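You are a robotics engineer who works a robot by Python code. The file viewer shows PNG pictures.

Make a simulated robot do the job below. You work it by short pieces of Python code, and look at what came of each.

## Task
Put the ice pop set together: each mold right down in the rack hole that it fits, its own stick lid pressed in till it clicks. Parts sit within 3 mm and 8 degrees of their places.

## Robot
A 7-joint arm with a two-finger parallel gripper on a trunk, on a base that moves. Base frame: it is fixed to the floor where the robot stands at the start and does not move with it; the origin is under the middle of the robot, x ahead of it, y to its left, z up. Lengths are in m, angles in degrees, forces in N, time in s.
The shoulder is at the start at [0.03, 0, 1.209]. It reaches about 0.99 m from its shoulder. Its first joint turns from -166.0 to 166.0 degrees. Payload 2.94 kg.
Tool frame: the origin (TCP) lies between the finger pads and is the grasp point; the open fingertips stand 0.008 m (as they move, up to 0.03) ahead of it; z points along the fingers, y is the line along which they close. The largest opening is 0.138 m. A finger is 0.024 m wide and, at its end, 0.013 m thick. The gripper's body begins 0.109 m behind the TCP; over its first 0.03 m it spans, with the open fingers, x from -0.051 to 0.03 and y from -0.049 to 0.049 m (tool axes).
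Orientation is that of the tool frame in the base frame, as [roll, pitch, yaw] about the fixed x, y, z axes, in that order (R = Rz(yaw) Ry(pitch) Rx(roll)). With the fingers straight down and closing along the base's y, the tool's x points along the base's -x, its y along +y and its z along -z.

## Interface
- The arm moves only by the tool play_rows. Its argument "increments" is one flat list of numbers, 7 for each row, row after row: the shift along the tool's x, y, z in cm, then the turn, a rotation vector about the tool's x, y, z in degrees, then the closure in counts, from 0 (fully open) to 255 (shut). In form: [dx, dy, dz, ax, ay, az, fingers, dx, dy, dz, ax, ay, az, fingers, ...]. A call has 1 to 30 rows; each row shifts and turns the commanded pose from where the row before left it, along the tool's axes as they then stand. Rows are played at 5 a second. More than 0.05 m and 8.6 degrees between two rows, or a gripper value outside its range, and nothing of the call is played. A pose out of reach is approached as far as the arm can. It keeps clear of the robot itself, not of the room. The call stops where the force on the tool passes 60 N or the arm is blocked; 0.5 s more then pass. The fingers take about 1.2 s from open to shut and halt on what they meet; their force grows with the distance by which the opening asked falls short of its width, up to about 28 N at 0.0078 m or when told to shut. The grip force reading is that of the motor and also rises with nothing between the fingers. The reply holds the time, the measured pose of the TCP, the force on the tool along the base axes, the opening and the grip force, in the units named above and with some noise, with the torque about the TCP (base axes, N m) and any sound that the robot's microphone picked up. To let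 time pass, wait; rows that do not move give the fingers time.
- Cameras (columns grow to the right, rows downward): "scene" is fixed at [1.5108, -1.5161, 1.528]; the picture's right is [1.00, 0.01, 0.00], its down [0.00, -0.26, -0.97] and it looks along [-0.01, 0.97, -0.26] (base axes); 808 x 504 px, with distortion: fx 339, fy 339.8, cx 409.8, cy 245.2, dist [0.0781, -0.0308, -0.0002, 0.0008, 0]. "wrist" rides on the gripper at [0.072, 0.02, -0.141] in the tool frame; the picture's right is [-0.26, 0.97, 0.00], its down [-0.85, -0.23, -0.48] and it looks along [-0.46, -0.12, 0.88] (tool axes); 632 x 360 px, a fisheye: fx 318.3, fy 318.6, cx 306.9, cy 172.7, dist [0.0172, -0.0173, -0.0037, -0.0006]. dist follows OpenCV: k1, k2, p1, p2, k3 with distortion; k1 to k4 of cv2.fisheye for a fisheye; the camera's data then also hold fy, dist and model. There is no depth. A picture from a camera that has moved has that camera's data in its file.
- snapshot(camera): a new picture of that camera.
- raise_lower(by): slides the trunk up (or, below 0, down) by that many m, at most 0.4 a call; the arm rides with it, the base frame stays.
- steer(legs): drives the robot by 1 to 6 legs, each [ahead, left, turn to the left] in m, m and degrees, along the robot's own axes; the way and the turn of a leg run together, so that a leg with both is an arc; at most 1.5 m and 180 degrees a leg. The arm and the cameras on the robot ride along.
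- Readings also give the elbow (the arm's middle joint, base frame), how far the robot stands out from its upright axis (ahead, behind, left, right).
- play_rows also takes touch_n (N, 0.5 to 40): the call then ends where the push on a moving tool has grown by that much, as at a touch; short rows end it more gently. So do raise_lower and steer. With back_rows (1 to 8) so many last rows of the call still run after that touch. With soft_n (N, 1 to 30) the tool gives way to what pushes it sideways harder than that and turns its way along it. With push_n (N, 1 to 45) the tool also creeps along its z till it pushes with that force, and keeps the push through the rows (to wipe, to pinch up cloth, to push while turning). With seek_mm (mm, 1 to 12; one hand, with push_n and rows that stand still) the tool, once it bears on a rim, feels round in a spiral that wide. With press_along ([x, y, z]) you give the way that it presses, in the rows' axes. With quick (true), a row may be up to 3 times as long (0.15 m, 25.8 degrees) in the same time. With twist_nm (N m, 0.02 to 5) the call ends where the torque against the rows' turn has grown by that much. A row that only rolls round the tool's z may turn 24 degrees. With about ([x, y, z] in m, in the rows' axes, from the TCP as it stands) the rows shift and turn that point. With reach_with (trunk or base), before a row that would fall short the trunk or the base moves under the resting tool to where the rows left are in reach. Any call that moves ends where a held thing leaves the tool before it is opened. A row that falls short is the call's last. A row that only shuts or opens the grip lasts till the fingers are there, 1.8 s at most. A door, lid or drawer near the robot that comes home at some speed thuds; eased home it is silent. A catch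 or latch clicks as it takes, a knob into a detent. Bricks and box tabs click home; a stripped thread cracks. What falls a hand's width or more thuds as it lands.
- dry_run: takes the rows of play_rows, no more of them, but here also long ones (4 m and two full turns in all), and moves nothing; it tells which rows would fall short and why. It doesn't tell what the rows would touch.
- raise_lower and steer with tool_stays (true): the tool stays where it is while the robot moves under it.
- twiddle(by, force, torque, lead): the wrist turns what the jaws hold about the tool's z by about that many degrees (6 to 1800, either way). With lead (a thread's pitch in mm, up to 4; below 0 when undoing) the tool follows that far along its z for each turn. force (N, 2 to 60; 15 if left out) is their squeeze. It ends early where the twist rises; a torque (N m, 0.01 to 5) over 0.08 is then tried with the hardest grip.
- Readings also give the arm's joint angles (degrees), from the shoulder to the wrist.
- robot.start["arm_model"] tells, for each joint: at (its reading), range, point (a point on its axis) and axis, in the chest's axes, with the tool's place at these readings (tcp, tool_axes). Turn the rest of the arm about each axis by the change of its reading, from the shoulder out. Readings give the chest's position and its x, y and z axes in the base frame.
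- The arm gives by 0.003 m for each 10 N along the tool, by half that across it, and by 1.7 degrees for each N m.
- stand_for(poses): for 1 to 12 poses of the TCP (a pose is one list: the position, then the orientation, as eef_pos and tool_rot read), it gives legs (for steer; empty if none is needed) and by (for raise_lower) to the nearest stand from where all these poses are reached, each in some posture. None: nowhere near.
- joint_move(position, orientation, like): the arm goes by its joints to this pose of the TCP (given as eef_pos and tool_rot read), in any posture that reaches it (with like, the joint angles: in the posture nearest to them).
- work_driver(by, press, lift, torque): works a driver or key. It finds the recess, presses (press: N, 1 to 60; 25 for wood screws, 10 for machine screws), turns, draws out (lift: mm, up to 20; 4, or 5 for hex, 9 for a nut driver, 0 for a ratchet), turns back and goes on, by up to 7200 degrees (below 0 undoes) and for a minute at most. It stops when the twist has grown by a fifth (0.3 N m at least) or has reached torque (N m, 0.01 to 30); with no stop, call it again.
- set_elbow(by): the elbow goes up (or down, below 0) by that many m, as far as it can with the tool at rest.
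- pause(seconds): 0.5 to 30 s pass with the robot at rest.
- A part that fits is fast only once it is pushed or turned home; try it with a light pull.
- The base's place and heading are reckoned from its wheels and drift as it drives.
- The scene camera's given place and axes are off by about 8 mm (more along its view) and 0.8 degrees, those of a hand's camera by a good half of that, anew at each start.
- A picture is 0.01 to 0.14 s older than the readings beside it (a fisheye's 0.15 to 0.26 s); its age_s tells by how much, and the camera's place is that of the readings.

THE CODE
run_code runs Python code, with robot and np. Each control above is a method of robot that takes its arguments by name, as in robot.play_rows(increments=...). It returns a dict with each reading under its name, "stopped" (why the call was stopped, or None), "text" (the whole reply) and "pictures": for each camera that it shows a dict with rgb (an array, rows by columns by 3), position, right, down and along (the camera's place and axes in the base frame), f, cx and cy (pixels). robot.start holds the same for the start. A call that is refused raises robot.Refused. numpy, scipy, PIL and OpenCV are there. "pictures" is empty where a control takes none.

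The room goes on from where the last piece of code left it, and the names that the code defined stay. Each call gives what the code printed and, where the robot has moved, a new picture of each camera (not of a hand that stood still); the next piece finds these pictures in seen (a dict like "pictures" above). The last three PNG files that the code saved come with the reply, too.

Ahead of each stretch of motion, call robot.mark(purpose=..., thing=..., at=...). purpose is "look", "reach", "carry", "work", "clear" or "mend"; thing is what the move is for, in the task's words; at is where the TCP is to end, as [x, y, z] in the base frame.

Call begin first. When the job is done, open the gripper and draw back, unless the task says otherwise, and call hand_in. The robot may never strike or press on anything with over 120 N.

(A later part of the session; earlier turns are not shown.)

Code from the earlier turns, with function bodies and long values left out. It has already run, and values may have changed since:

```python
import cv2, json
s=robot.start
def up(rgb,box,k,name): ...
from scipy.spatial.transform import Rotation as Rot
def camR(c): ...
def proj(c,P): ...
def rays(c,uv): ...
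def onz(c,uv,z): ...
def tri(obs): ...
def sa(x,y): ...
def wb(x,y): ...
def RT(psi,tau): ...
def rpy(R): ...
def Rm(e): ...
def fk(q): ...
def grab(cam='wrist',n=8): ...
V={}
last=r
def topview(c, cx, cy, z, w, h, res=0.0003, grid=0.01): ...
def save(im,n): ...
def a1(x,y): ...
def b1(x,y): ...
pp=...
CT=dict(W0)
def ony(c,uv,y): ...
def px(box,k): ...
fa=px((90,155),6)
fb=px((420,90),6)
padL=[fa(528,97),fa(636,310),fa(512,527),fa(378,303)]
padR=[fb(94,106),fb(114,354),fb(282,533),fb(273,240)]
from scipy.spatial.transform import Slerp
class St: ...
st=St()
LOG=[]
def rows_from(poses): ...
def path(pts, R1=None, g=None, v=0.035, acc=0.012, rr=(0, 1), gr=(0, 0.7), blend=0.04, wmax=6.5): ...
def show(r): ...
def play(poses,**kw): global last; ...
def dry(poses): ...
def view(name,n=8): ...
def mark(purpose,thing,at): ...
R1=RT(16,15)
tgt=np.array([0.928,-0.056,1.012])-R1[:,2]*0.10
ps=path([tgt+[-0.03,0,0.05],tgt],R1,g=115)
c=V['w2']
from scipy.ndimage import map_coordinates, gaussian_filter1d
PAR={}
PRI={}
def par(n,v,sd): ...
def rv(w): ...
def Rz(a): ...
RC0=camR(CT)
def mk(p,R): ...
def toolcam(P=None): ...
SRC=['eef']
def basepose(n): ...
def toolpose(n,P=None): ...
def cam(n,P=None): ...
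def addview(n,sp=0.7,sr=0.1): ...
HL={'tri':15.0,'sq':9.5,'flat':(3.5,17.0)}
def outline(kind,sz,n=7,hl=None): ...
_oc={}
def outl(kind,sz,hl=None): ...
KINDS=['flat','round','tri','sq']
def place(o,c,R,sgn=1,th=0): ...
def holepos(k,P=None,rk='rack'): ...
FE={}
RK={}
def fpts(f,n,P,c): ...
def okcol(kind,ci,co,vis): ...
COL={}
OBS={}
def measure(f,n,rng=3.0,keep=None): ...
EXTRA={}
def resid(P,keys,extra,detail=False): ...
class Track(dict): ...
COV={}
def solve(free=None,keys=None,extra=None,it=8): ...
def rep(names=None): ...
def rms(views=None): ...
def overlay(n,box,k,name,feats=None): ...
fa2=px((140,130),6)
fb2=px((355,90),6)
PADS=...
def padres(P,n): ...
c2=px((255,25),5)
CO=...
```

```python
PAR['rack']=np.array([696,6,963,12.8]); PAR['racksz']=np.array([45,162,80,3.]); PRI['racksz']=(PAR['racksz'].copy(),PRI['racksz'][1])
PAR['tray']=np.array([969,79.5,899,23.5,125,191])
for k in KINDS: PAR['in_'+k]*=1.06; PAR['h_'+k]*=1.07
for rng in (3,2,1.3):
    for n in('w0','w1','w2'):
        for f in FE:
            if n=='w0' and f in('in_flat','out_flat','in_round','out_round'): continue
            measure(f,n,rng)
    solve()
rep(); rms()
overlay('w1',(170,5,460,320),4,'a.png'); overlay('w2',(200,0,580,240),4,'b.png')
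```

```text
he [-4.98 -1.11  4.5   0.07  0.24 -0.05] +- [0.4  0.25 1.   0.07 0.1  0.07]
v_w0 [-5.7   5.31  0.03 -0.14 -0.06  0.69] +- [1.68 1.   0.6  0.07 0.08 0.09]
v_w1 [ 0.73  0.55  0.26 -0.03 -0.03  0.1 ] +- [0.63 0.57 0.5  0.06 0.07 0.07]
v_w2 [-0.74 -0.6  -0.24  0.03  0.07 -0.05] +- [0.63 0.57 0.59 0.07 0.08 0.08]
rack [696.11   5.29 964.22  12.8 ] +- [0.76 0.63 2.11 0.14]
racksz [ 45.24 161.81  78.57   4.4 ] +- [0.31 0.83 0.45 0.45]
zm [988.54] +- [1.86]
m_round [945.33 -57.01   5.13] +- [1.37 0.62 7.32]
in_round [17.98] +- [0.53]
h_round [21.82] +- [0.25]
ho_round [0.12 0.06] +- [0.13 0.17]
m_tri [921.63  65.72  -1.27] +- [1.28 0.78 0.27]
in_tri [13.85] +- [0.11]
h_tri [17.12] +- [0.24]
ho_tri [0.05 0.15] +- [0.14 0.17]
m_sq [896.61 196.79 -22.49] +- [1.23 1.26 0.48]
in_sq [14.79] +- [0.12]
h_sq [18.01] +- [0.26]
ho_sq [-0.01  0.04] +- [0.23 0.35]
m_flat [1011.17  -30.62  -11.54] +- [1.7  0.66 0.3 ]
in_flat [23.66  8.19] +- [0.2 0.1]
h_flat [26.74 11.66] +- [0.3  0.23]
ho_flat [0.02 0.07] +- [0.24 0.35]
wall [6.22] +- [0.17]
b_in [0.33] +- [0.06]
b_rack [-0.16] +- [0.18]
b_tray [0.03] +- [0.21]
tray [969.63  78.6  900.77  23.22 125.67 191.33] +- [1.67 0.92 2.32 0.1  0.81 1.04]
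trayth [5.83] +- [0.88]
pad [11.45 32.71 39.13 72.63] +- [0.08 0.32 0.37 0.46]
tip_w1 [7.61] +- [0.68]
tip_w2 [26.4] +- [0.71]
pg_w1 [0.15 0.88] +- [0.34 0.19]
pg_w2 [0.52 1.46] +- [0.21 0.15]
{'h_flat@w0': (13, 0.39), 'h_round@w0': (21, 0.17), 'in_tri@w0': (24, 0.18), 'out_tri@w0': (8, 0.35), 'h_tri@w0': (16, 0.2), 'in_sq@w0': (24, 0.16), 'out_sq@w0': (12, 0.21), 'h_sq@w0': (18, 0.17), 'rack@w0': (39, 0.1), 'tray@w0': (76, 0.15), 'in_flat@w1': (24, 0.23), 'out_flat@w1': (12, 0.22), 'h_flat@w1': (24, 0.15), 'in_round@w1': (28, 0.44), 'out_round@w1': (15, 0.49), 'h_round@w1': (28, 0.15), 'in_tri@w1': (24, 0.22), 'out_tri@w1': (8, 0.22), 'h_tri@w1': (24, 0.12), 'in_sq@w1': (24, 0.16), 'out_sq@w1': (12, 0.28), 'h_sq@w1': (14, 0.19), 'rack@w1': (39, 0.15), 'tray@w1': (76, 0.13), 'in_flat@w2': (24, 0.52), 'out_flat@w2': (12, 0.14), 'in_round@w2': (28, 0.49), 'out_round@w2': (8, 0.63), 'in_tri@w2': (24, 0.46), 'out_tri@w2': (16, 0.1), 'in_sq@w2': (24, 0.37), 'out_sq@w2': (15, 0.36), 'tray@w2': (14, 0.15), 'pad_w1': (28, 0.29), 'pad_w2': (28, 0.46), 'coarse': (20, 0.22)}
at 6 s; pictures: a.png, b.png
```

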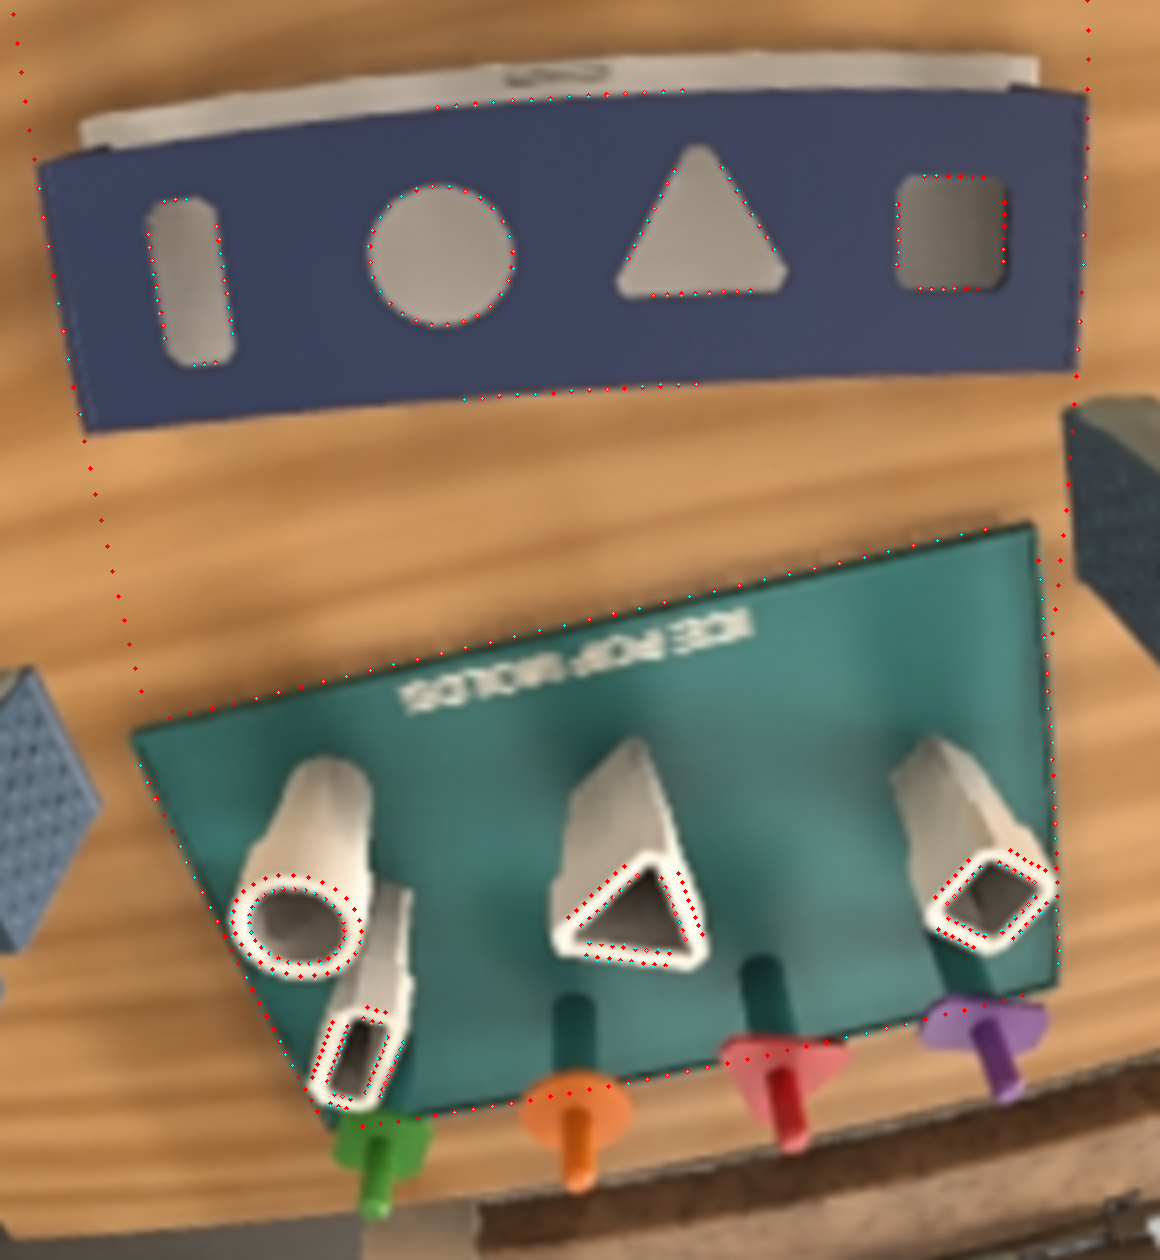

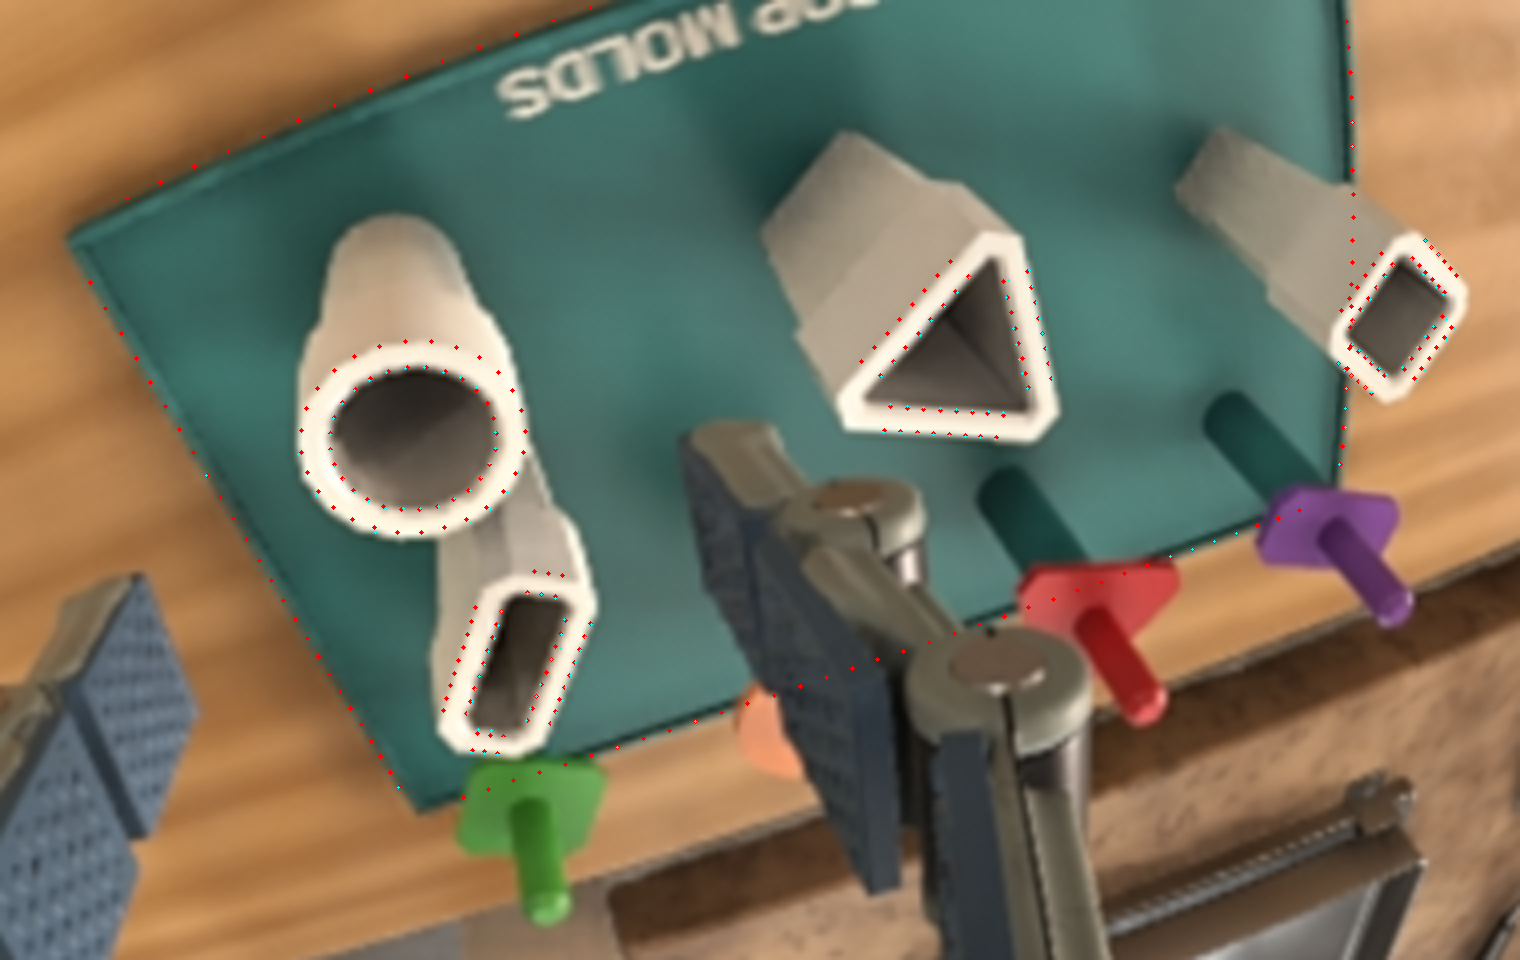

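```python
FE['rack']=(lambda P,n: place(outl('flat',P['racksz'][:2],(140,36)),P[RK.get(n,'rack')][:3],Rz(P[RK.get(n,'rack')][3]),1,P['racksz'][3]),'b_rack','blue')
FE['tray']=(lambda P,n: place(outl('flat',P['tray'][4:],(180,115)),P['tray'][:3],Rz(P['tray'][3]),1,P['trayth'][0]),'b_tray','teal')
EXTRA.pop('coarse')
for rng in (4,3,2,1.5):
    for n in('w0','w1','w2'):
        for f in FE:
            if n=='w0' and f in('in_flat','out_flat','in_round','out_round'): continue
            measure(f,n,rng)
    solve()
rep(); rms()
overlay('w1',(195,125,460,320),5,'a.png'); overlay('w2',(200,0,580,240),4,'b.png')
o=resid(PAR,list(OBS),[],True)
for k in (('in_round','w1'),('in_round','w2'),('in_tri','w1'),('in_tri','w2'),('in_flat','w2'),('tray','w2')): print(k,np.round(o[k]*.3,2))
```

```text
he [-5.   -1.07  4.57  0.09  0.24 -0.04] +- [0.39 0.24 1.   0.07 0.1  0.07]
v_w0 [-5.68  5.43 -0.07 -0.14 -0.07  0.69] +- [1.67 0.99 0.59 0.07 0.07 0.09]
v_w1 [ 0.67  0.56  0.24 -0.02 -0.05  0.1 ] +- [0.63 0.56 0.49 0.06 0.07 0.07]
v_w2 [-0.67 -0.61 -0.14  0.    0.09 -0.05] +- [0.63 0.57 0.59 0.07 0.08 0.08]
rack [696.16   5.32 964.17  12.76] +- [0.75 0.63 2.11 0.1 ]
racksz [ 45.2  161.76  78.58   4.58] +- [0.3  0.82 0.45 0.42]
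zm [988.41] +- [1.87]
m_round [945.51 -57.08  10.  ] +- [1.37 0.62 6.4 ]
in_round [18.04] +- [0.75]
h_round [21.87] +- [0.25]
ho_round [0.14 0.04] +- [0.1  0.16]
m_tri [921.77  65.71  -1.28] +- [1.27 0.77 0.27]
in_tri [13.87] +- [0.12]
h_tri [17.17] +- [0.23]
ho_tri [0.03 0.13] +- [0.12 0.16]
m_sq [896.75 196.8  -22.51] +- [1.22 1.27 0.48]
in_sq [14.81] +- [0.12]
h_sq [18.06] +- [0.25]
ho_sq [-0.06  0.01] +- [0.15 0.35]
m_flat [1011.38  -30.69  -11.56] +- [1.68 0.65 0.3 ]
in_flat [23.7   8.21] +- [0.2 0.1]
h_flat [26.79 11.72] +- [0.29 0.22]
ho_flat [0.07 0.05] +- [0.17 0.35]
wall [6.18] +- [0.17]
b_in [0.35] +- [0.06]
b_rack [-0.14] +- [0.17]
b_tray [0.04] +- [0.21]
tray [969.89  78.66 900.86  23.24 125.4  191.2 ] +- [1.65 0.91 2.32 0.1  0.8  1.04]
trayth [6.55] +- [0.86]
pad [11.45 32.69 39.11 72.6 ] +- [0.08 0.32 0.37 0.46]
tip_w1 [7.62] +- [0.68]
tip_w2 [26.42] +- [0.71]
pg_w1 [0.14 0.89] +- [0.34 0.19]
pg_w2 [0.52 1.46] +- [0.21 0.15]
{'h_flat@w0': (13, 0.39), 'h_round@w0': (21, 0.18), 'in_tri@w0': (24, 0.17), 'out_tri@w0': (8, 0.36), 'h_tri@w0': (16, 0.2), 'in_sq@w0': (24, 0.16), 'out_sq@w0': (12, 0.21), 'h_sq@w0': (18, 0.16), 'rack@w0': (66, 0.11), 'tray@w0': (80, 0.14), 'in_flat@w1': (24, 0.23), 'out_flat@w1': (12, 0.22), 'h_flat@w1': (24, 0.15), 'in_round@w1': (28, 0.49), 'out_round@w1': (15, 0.52), 'h_round@w1': (28, 0.15), 'in_tri@w1': (24, 0.22), 'out_tri@w1': (8, 0.22), 'h_tri@w1': (24, 0.12), 'in_sq@w1': (24, 0.15), 'out_sq@w1': (12, 0.28), 'h_sq@w1': (14, 0.18), 'rack@w1': (75, 0.15), 'tray@w1': (81, 0.15), 'in_flat@w2': (24, 0.53), 'out_flat@w2': (12, 0.13), 'in_round@w2': (28, 0.58), 'out_round@w2': (15, 0.86), 'in_tri@w2': (24, 0.46), 'out_tri@w2': (16, 0.1), 'in_sq@w2': (24, 0.37), 'out_sq@w2': (15, 0.35), 'tray@w2': (14, 0.27), 'pad_w1': (28, 0.29), 'pad_w2':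 (28, 0.46)}
('in_round', 'w1') [-0.14 -0.56 -1.23 -0.24 -0.38 -0.71 -0.59 -0.68 -0.43 -0.54 -0.33 -0.51 -0.28 -0.4  -0.61 -0.38 -0.68 -0.12 -0.11 -0.22 -0.21 -0.48  0.01  0.09 -0.07 -0.93
 -0.39 -0.13]
('in_round', 'w2') [-0.65 -0.33 -0.46 -0.11 -0.31 -0.38 -0.03 -0.55 -1.72 -1.12 -0.72 -0.46 -0.46 -0.42 -0.18 -0.4  -0.61 -0.23 -0.58 -0.17 -0.34 -0.62 -0.4  -0.77 -0.41 -0.52
 -0.22 -0.07]
('in_tri', 'w1') [-0.19  0.01  0.15  0.4  -0.12 -0.24  0.17  0.3  -0.31 -0.04 -0.46 -0.2  -0.03 -0.29  0.01  0.21 -0.17 -0.1  -0.24 -0.3   0.13  0.05  0.19  0.01]
('in_tri', 'w2') [ 0.17 -0.01  0.08  0.17  0.19  0.17  0.26  0.35  0.01  0.39  0.28  0.33  0.22 -1.43  0.04 -1.46  0.03  0.07  0.16 -0.03  0.3   0.28  0.1  -0.22]
('in_flat', 'w2') [ 0.76  0.88 -0.44  0.08  0.16 -0.15 -0.16 -1.21 -0.51 -1.58 -0.58 -0.05  0.14 -0.16  0.09 -0.3   0.09  0.26  0.02  0.05 -0.27 -0.28  0.21 -0.09]
('tray', 'w2') [ 0.6  -0.04 -0.31  0.27  0.04 -0.09 -0.31 -0.25  0.25 -0.01  0.07  0.09  0.45  0.24]
at 6 s; pictures: a.png, b.png
```

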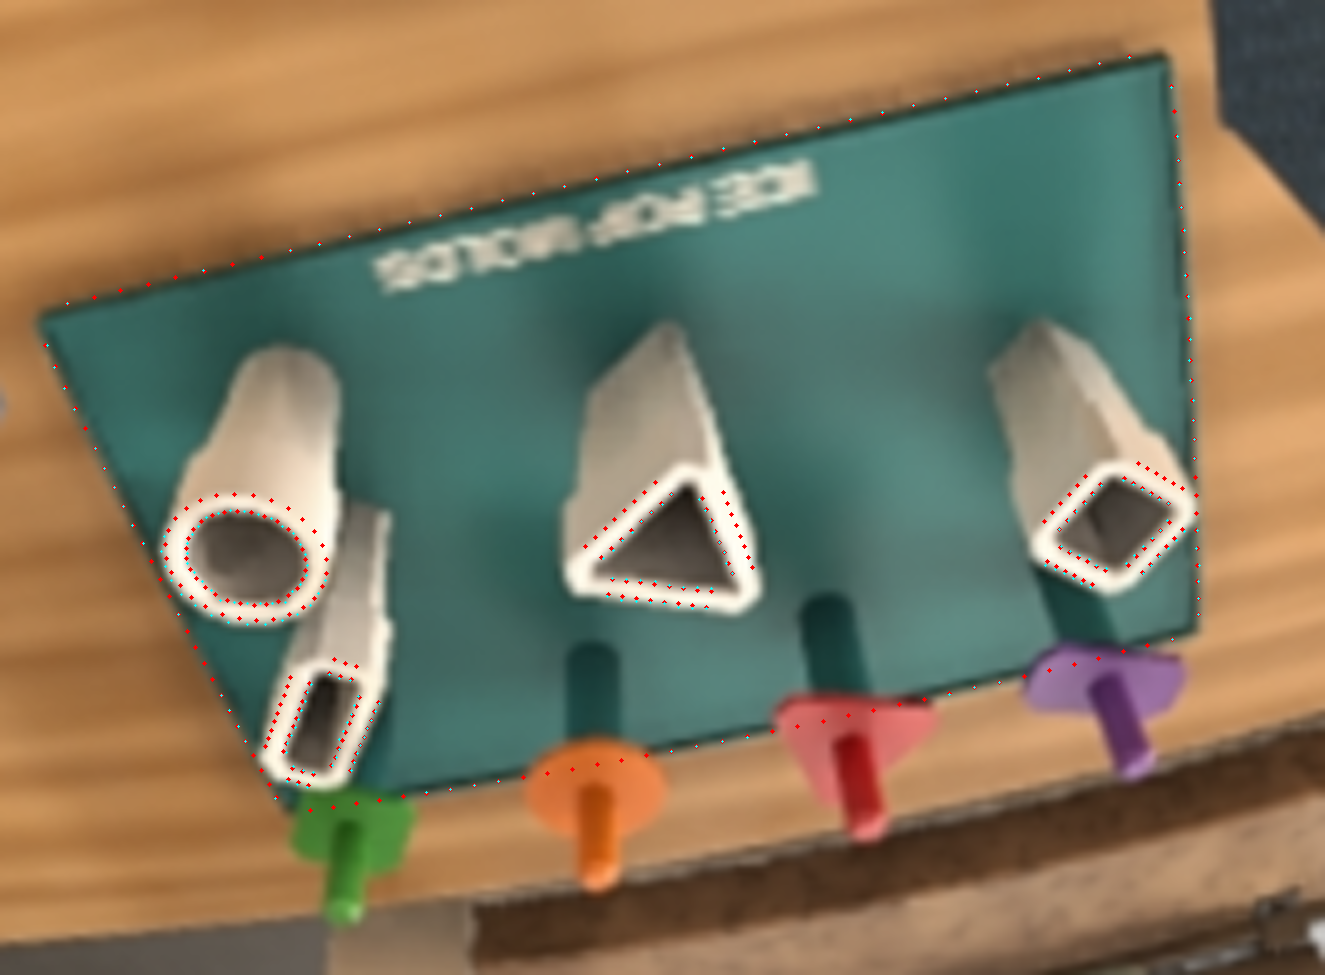

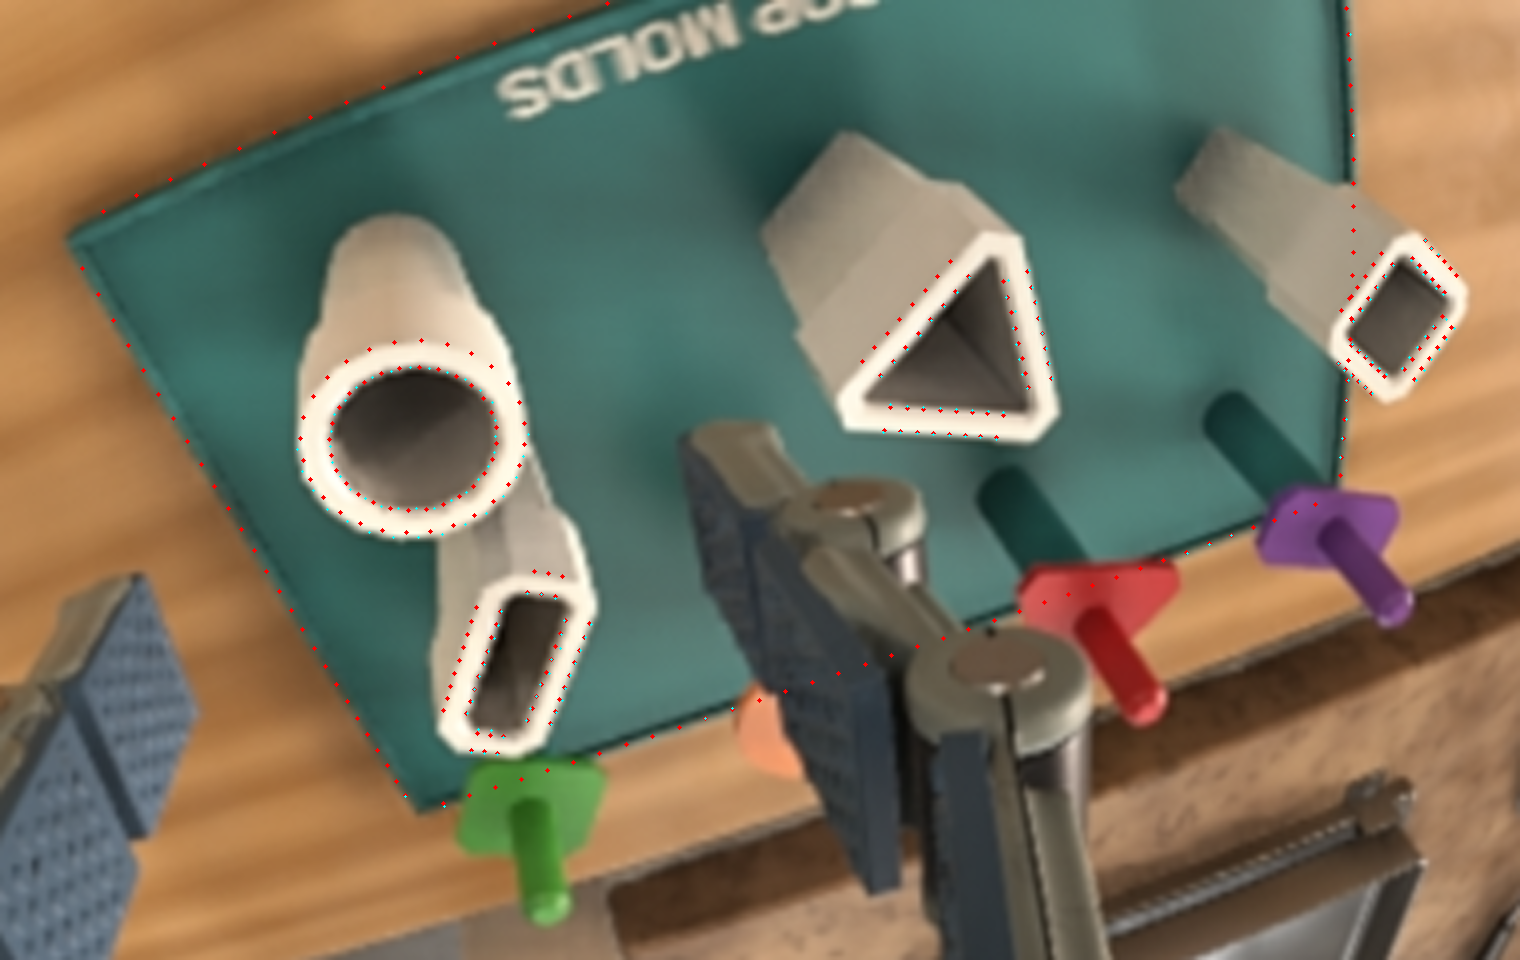

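```python
def Rk(k,a): return np.eye(3) if k=='round' else Rz(a)
for k in KINDS:
    FE['in_'+k]=(lambda P,n,k=k: place(outl(k,P['in_'+k]),np.r_[P['m_'+k][:2],P['zm']],Rk(k,P['m_'+k][2]),-1),'b_in','white')
    FE['out_'+k]=(lambda P,n,k=k: place(outl(k,P['in_'+k]+P['wall']),np.r_[P['m_'+k][:2],P['zm']],Rk(k,P['m_'+k][2]),1),'b_in','whitefar')
FT=FE.pop('tray')
for k in [k for k in OBS if k[0]=='tray']: OBS.pop(k)
def campose(v):
    R=camR(v)@RC0.T; return v['position']-R@CT['position'],R
def basepose(n):
    v=V[n]
    if SRC[0]=='eef': return v['tp'],v['tR']
    if 'cpose' not in v: v['cpose']=campose(v)
    return v['cpose']
for src in('eef','cam'):
    SRC[0]=src; solve()
    for rng in (2,1.5):
        for n in('w0','w1','w2'):
            for f in FE:
                if n=='w0' and f in('in_flat','out_flat','in_round','out_round'): continue
                measure(f,n,rng)
        solve()
    print(src); rep(['he','v_w0','v_w1','v_w2','rack','racksz','zm']+['m_'+k for k in KINDS]+['in_'+k for k in KINDS]+['h_'+k for k in KINDS]+['wall','b_in'])
rms()
def ring(kind,sz,off):
    # closed outline of the cavity grown by off
    if kind=='round':
        a=np.linspace(0,2*np.pi,49); return np.c_[np.cos(a),np.sin(a),0*a]*(sz[0]+off)
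    ang=(0,120,240) if kind=='tri' else (0,90,180,270); step=ang[1]; out=[]
    for i,a in enumerate(ang):
        d=sz[i%2] if kind=='flat' else sz[0]; h=(sz[(i+1)%2] if kind=='flat' else d*np.tan(np.radians(step/2)))
        vtx=Rz(a)@[d,h,0]
        for b in (0,step/2,step): out.append(vtx+off*Rz(a+b)[:,0])
    return np.array(out+out[:1])
def draw(c,box,k,name,lines):
    x0,y0,x1,y1=box; im=cv2.resize(np.ascontiguousarray(c['rgb'][y0:y1,x0:x1]),None,fx=k,fy=k,interpolation=cv2.INTER_CUBIC)
    for X,col in lines:
        p=(proj(c,np.array(X)/1000)-[x0,y0]+.5)*k-.5; cv2.polylines(im,[np.round(p*16).astype(np.int32)],False,col,1,cv2.LINE_AA,4)
    save(im,name)
def moldlines(k,c,R,hc=24,H=88,ob=2.5):
    return [(ring(k,PAR['in_'+k],o)@R.T+c-R[:,2]*d,col) for o,d,col in((PAR['wall'][0],0,(255,0,0)),(PAR['wall'][0],hc,(0,0,255)),(ob,H,(255,0,255)))]
L=sum([moldlines(k,np.r_[PAR['m_'+k][:2],PAR['zm']],Rk(k,PAR['m_'+k][2])) for k in KINDS],[])
draw(cam('w2'),(260,20,480,200),6,'a.png',L); draw(cam('w1'),(215,180,445,295),6,'b.png',L)
```

```text
eef
he [-5.06 -1.2   4.46  0.04  0.28 -0.07] +- [0.41 0.25 1.01 0.07 0.11 0.07]
v_w0 [-5.56  4.93  0.34 -0.12 -0.01  0.76] +- [1.77 1.07 0.62 0.07 0.08 0.1 ]
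v_w1 [ 0.69  0.35  0.15  0.03 -0.06  0.13] +- [0.64 0.57 0.51 0.07 0.08 0.07]
v_w2 [-0.68 -0.4  -0.38 -0.01  0.06 -0.09] +- [0.64 0.58 0.61 0.07 0.09 0.08]
rack [695.95   5.5  964.15  12.8 ] +- [0.79 0.64 2.19 0.1 ]
racksz [ 45.25 161.82  78.58   4.65] +- [0.31 0.86 0.47 0.42]
zm [987.84] +- [1.9]
m_flat [1011.53  -30.42  -11.56] +- [1.79 0.68 0.3 ]
m_round [945.73 -56.79   0.  ] +- [ 1.43  0.63 20.  ]
m_tri [921.87  66.12  -1.26] +- [1.34 0.81 0.27]
m_sq [896.84 197.43 -22.5 ] +- [1.29 1.32 0.48]
in_flat [23.64  8.17] +- [0.21 0.1 ]
in_round [18.46] +- [0.13]
in_tri [13.84] +- [0.11]
in_sq [14.79] +- [0.12]
h_flat [26.72 11.66] +- [0.3  0.23]
h_round [21.81] +- [0.26]
h_tri [17.12] +- [0.24]
h_sq [18.02] +- [0.26]
wall [6.32] +- [0.15]
b_in [0.33] +- [0.05]
cam
he [-5.15 -1.23  4.61  0.04  0.3  -0.07] +- [0.41 0.25 1.01 0.07 0.11 0.07]
v_w0 [-2.52  4.41  0.24 -0.16 -0.    0.72] +- [1.77 1.07 0.62 0.07 0.08 0.1 ]
v_w1 [ 0.4   0.05  0.08  0.12 -0.01  0.07] +- [0.64 0.57 0.51 0.07 0.08 0.07]
v_w2 [-0.42 -0.1  -0.24 -0.06  0.04 -0.06] +- [0.64 0.58 0.61 0.07 0.09 0.08]
rack [697.1    5.25 967.16  12.79] +- [0.78 0.64 2.19 0.1 ]
racksz [ 45.13 161.41  78.36   4.63] +- [0.31 0.86 0.47 0.42]
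zm [990.66] +- [1.9]
m_flat [1011.77  -30.57  -11.52] +- [1.78 0.68 0.3 ]
m_round [946.19 -56.88   0.  ] +- [ 1.43  0.63 20.  ]
m_tri [922.35  65.64  -1.24] +- [1.34 0.81 0.27]
m_sq [897.32 196.53 -22.48] +- [1.29 1.32 0.48]
in_flat [23.57  8.15] +- [0.21 0.1 ]
in_round [18.4] +- [0.13]
in_tri [13.8] +- [0.11]
in_sq [14.74] +- [0.12]
h_flat [26.64 11.62] +- [0.3  0.23]
h_round [21.73] +- [0.26]
h_tri [17.06] +- [0.24]
h_sq [17.94] +- [0.26]
wall [6.29] +- [0.15]
b_in [0.33] +- [0.05]
{'h_flat@w0': (13, 0.4), 'h_round@w0': (22, 0.18), 'in_tri@w0': (24, 0.18), 'out_tri@w0': (8, 0.34), 'h_tri@w0': (16, 0.21), 'in_sq@w0': (24, 0.17), 'out_sq@w0': (12, 0.21), 'h_sq@w0': (18, 0.16), 'rack@w0': (65, 0.11), 'in_flat@w1': (24, 0.24), 'out_flat@w1': (12, 0.23), 'h_flat@w1': (24, 0.15), 'in_round@w1': (28, 0.28), 'out_round@w1': (15, 0.32), 'h_round@w1': (28, 0.15), 'in_tri@w1': (24, 0.22), 'out_tri@w1': (8, 0.21), 'h_tri@w1': (24, 0.12), 'in_sq@w1': (24, 0.15), 'out_sq@w1': (12, 0.27), 'h_sq@w1': (14, 0.18), 'rack@w1': (77, 0.16), 'in_flat@w2': (24, 0.53), 'out_flat@w2': (12, 0.15), 'in_round@w2': (28, 0.41), 'out_round@w2': (16, 0.39), 'in_tri@w2': (24, 0.47), 'out_tri@w2': (16, 0.11), 'in_sq@w2': (24, 0.37), 'out_sq@w2': (15, 0.39), 'pad_w1': (28, 0.29), 'pad_w2': (28, 0.46)}
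at 6 s; pictures: a.png, b.png
```

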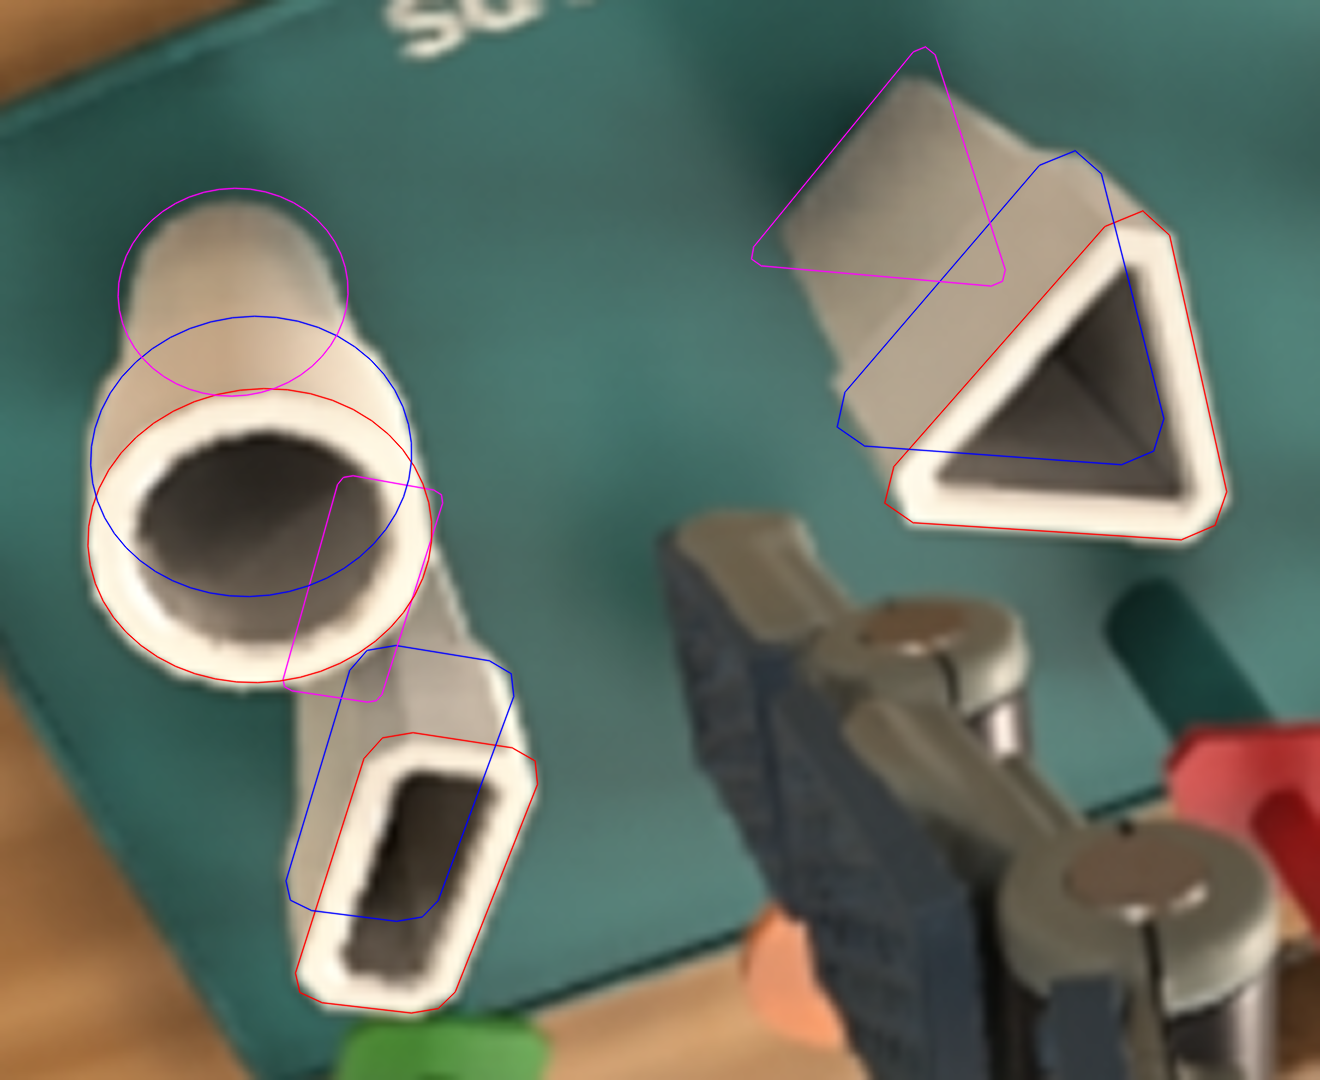

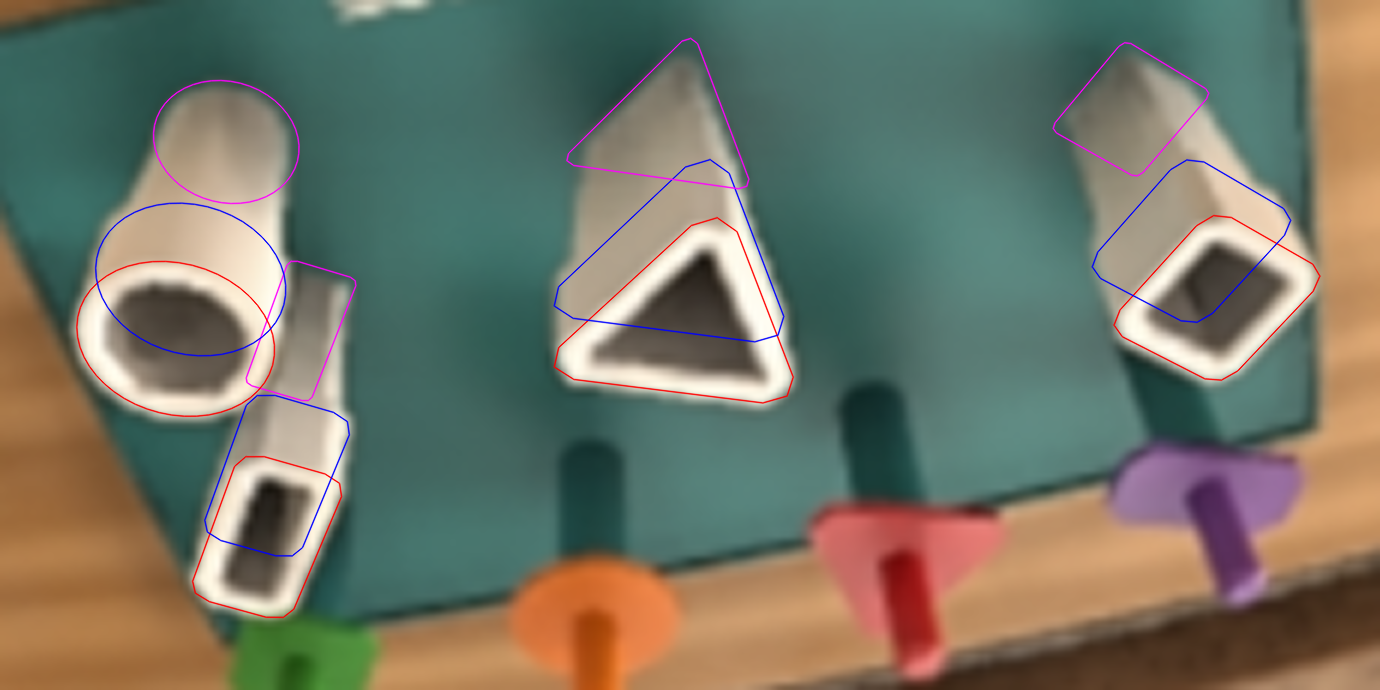

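```python
def tipz(g): return 30-76.5+np.sqrt(76.5**2-(g/2-14.8)**2)
def cnt(g): return int(round(255*(1-g/138.2)))
def view(name,n=6,sync=0.5):
    c=grab(n=n); c['tp']=np.array(last['eef_pos']); c['tR']=Rm(last['tool_rot']); c['cp']=st.p.copy(); c['cR']=st.R.copy(); c['gap']=last['finger_gap']; V[name]=c; addview(name,.5,.1)
    p,R=campose(c); w=Rot.from_matrix(R@st.R.T).as_rotvec(degrees=True)
    print('  view',name,'campose',np.round(p*1000,1),'cam-cmd',np.round(1000*(p-st.p),1),np.round(w,2),'cam-eef',np.round(1000*(p-c['tp']),1))
    st.p=st.p+sync*(p-st.p); st.R=rv(sync*w)@st.R
    c['mask']=fingermask(c['gap']*1000)
    return c
def fingermask(g):
    m=np.zeros((360,632),np.uint8); c=toolcam(); z=tipz(g)
    for sg in(-1,1):
        for (z0,z1,y0,y1,w) in((-1,34,-0.5,15,13),(28,48,0,25,15),(34,76,0,20,13),(62,90,6,30,16),(76,125,2,30,14)):
            X=np.array([[x,sg*(g/2+y),z-dz] for x in np.linspace(-w,w,3) for y in(y0,y1) for dz in np.linspace(z0,z1,4)])/1000
            cv2.fillConvexPoly(m,cv2.convexHull(np.round(proj(c,X)).astype(np.int32)),1)
    cv2.fillPoly(m,[np.array([[60,352],[300,340],[420,318],[545,294],[600,359],[60,359]])],1)
    return cv2.dilate(m,np.ones((3,3),np.uint8))>0
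st.p,st.R=campose(V['w2'])
def grasp_tcp(top,R,gap,depth):
    G=np.array(top,float)-[0,0,depth/2]; return (G-R[:,2]*(tipz(gap)-depth/2/(-R[2,2])))/1000
R1=RT(16,15); tg=grasp_tcp(np.r_[PAR['m_round'][:2],PAR['zm']],R1,49,17); print(tg)
ps=path([tg+[0,0,0.04],tg],R1,v=0.02,acc=0.008,blend=0.02)
mark('reach','round mold',tg); play(ps); c=view('w3')
for rng in (3,1.5):
    for k in KINDS:
        for f in('in_','out_'): measure(f+k,'w3',rng)
    solve()
rep(['he','v_w1','v_w2','v_w3','rack','zm']+['m_'+k for k in KINDS]); rms(['w3'])
print(grasp_tcp(np.r_[PAR['m_round'][:2],PAR['zm']],R1,49,17)-toolpose('w3')[0])
overlay('w3',(180,0,632,260),3,'a.png')
```

```text
[ 0.9411 -0.0583  1.002 ]
clock: 7.6 | eef_pos: [0.9392, -0.0588, 0.9989] | tool_rot: [179.9, 15.0, -163.9] | contact_force: [0.4, 0.2, 0.6] | wrist_torque: [0.02, 0.02, 0.01] | finger_gap: 0.0759 | finger_force: 0.0 | joint angles: [4.7, 43.8, -8.7, 83.8, 10.9, 38.2, -10.3] | joints allow a turn about the tool's z of: [210.0, -210.0] | chest position: [0.2887, -0.2215, 1.2092]
  rows 9 stopped None meas-cmd mm [-1.9 -0.5 -3.1] deg [0.09 0.03 0.13]
  view w3 campose [ 940.5  -57.3 1001.5] cam-cmd [-0.5  1.  -0.6] [0.07 0.05 0.08] cam-eef [1.3 1.5 2.6]
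he [-5.13 -1.35  4.43  0.    0.31 -0.11] +- [0.38 0.23 1.   0.06 0.09 0.06]
v_w1 [ 0.54  0.29  0.13  0.16 -0.01  0.06] +- [0.59 0.53 0.49 0.07 0.07 0.06]
v_w2 [-0.23  0.51 -0.35 -0.04  0.06 -0.1 ] +- [0.41 0.38 0.41 0.07 0.08 0.07]
v_w3 [-0.17 -0.44 -0.02 -0.08 -0.01  0.08] +- [0.42 0.39 0.44 0.06 0.07 0.07]
rack [697.11   5.83 967.18  12.8 ] +- [0.67 0.51 1.53 0.09]
zm [990.82] +- [1.21]
m_flat [1011.51  -29.96  -11.45] +- [1.05 0.44 0.22]
m_round [946.14 -56.25   0.  ] +- [ 0.85  0.4  20.  ]
m_tri [922.26  66.22  -1.38] +- [0.82 0.53 0.21]
m_sq [897.36 197.22 -22.37] +- [0.84 0.83 0.44]
{'in_flat@w3': (15, 0.48), 'out_flat@w3': (12, 0.17), 'in_round@w3': (21, 0.29), 'out_round@w3': (15, 0.58), 'in_tri@w3': (15, 0.17), 'out_tri@w3': (12, 0.25), 'in_sq@w3': (8, 0.15)}
[0.0007 0.     0.0008]
at 8 s; pictures: scene, wrist, a.png
```

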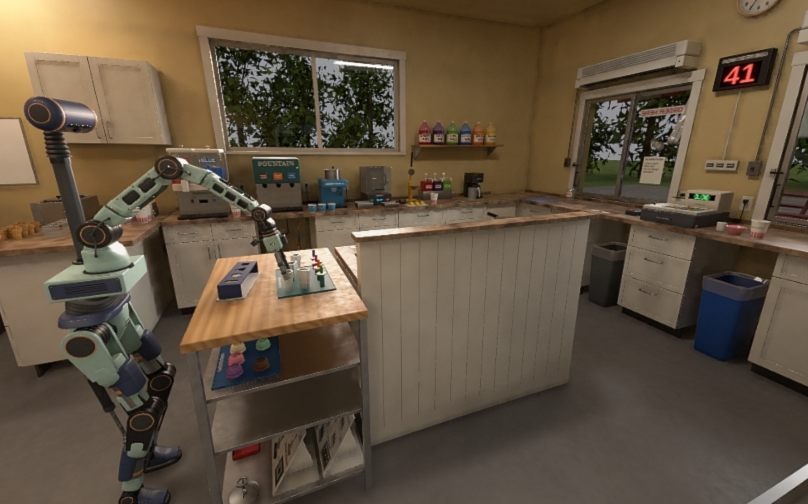

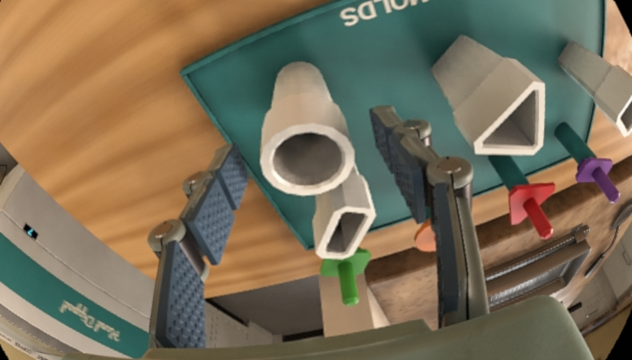

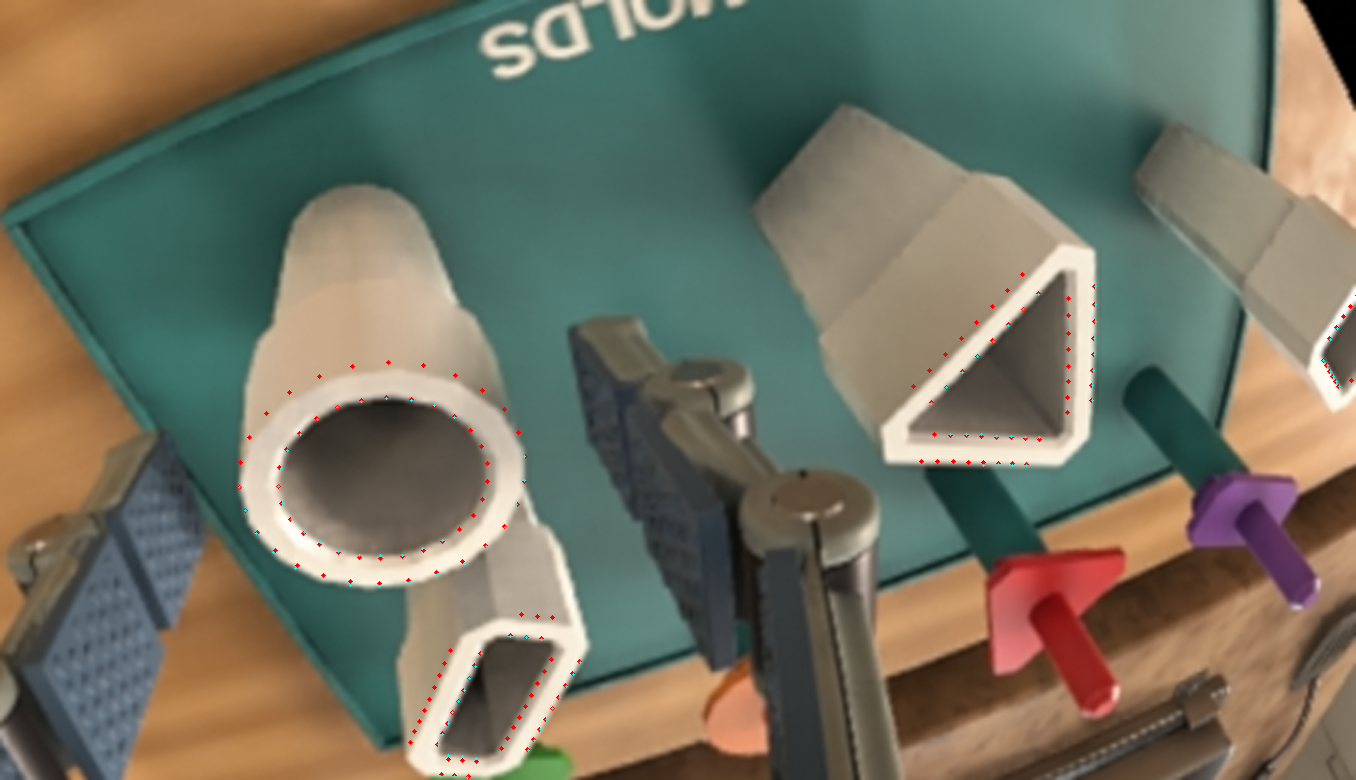

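```python
c=V['w3']; up(c['rgb'],(250,110,390,265),7,'a.png'); up(c['rgb'],(425,25,560,165),7,'b.png')
```

```text
at 8 s; pictures: a.png, b.png
```

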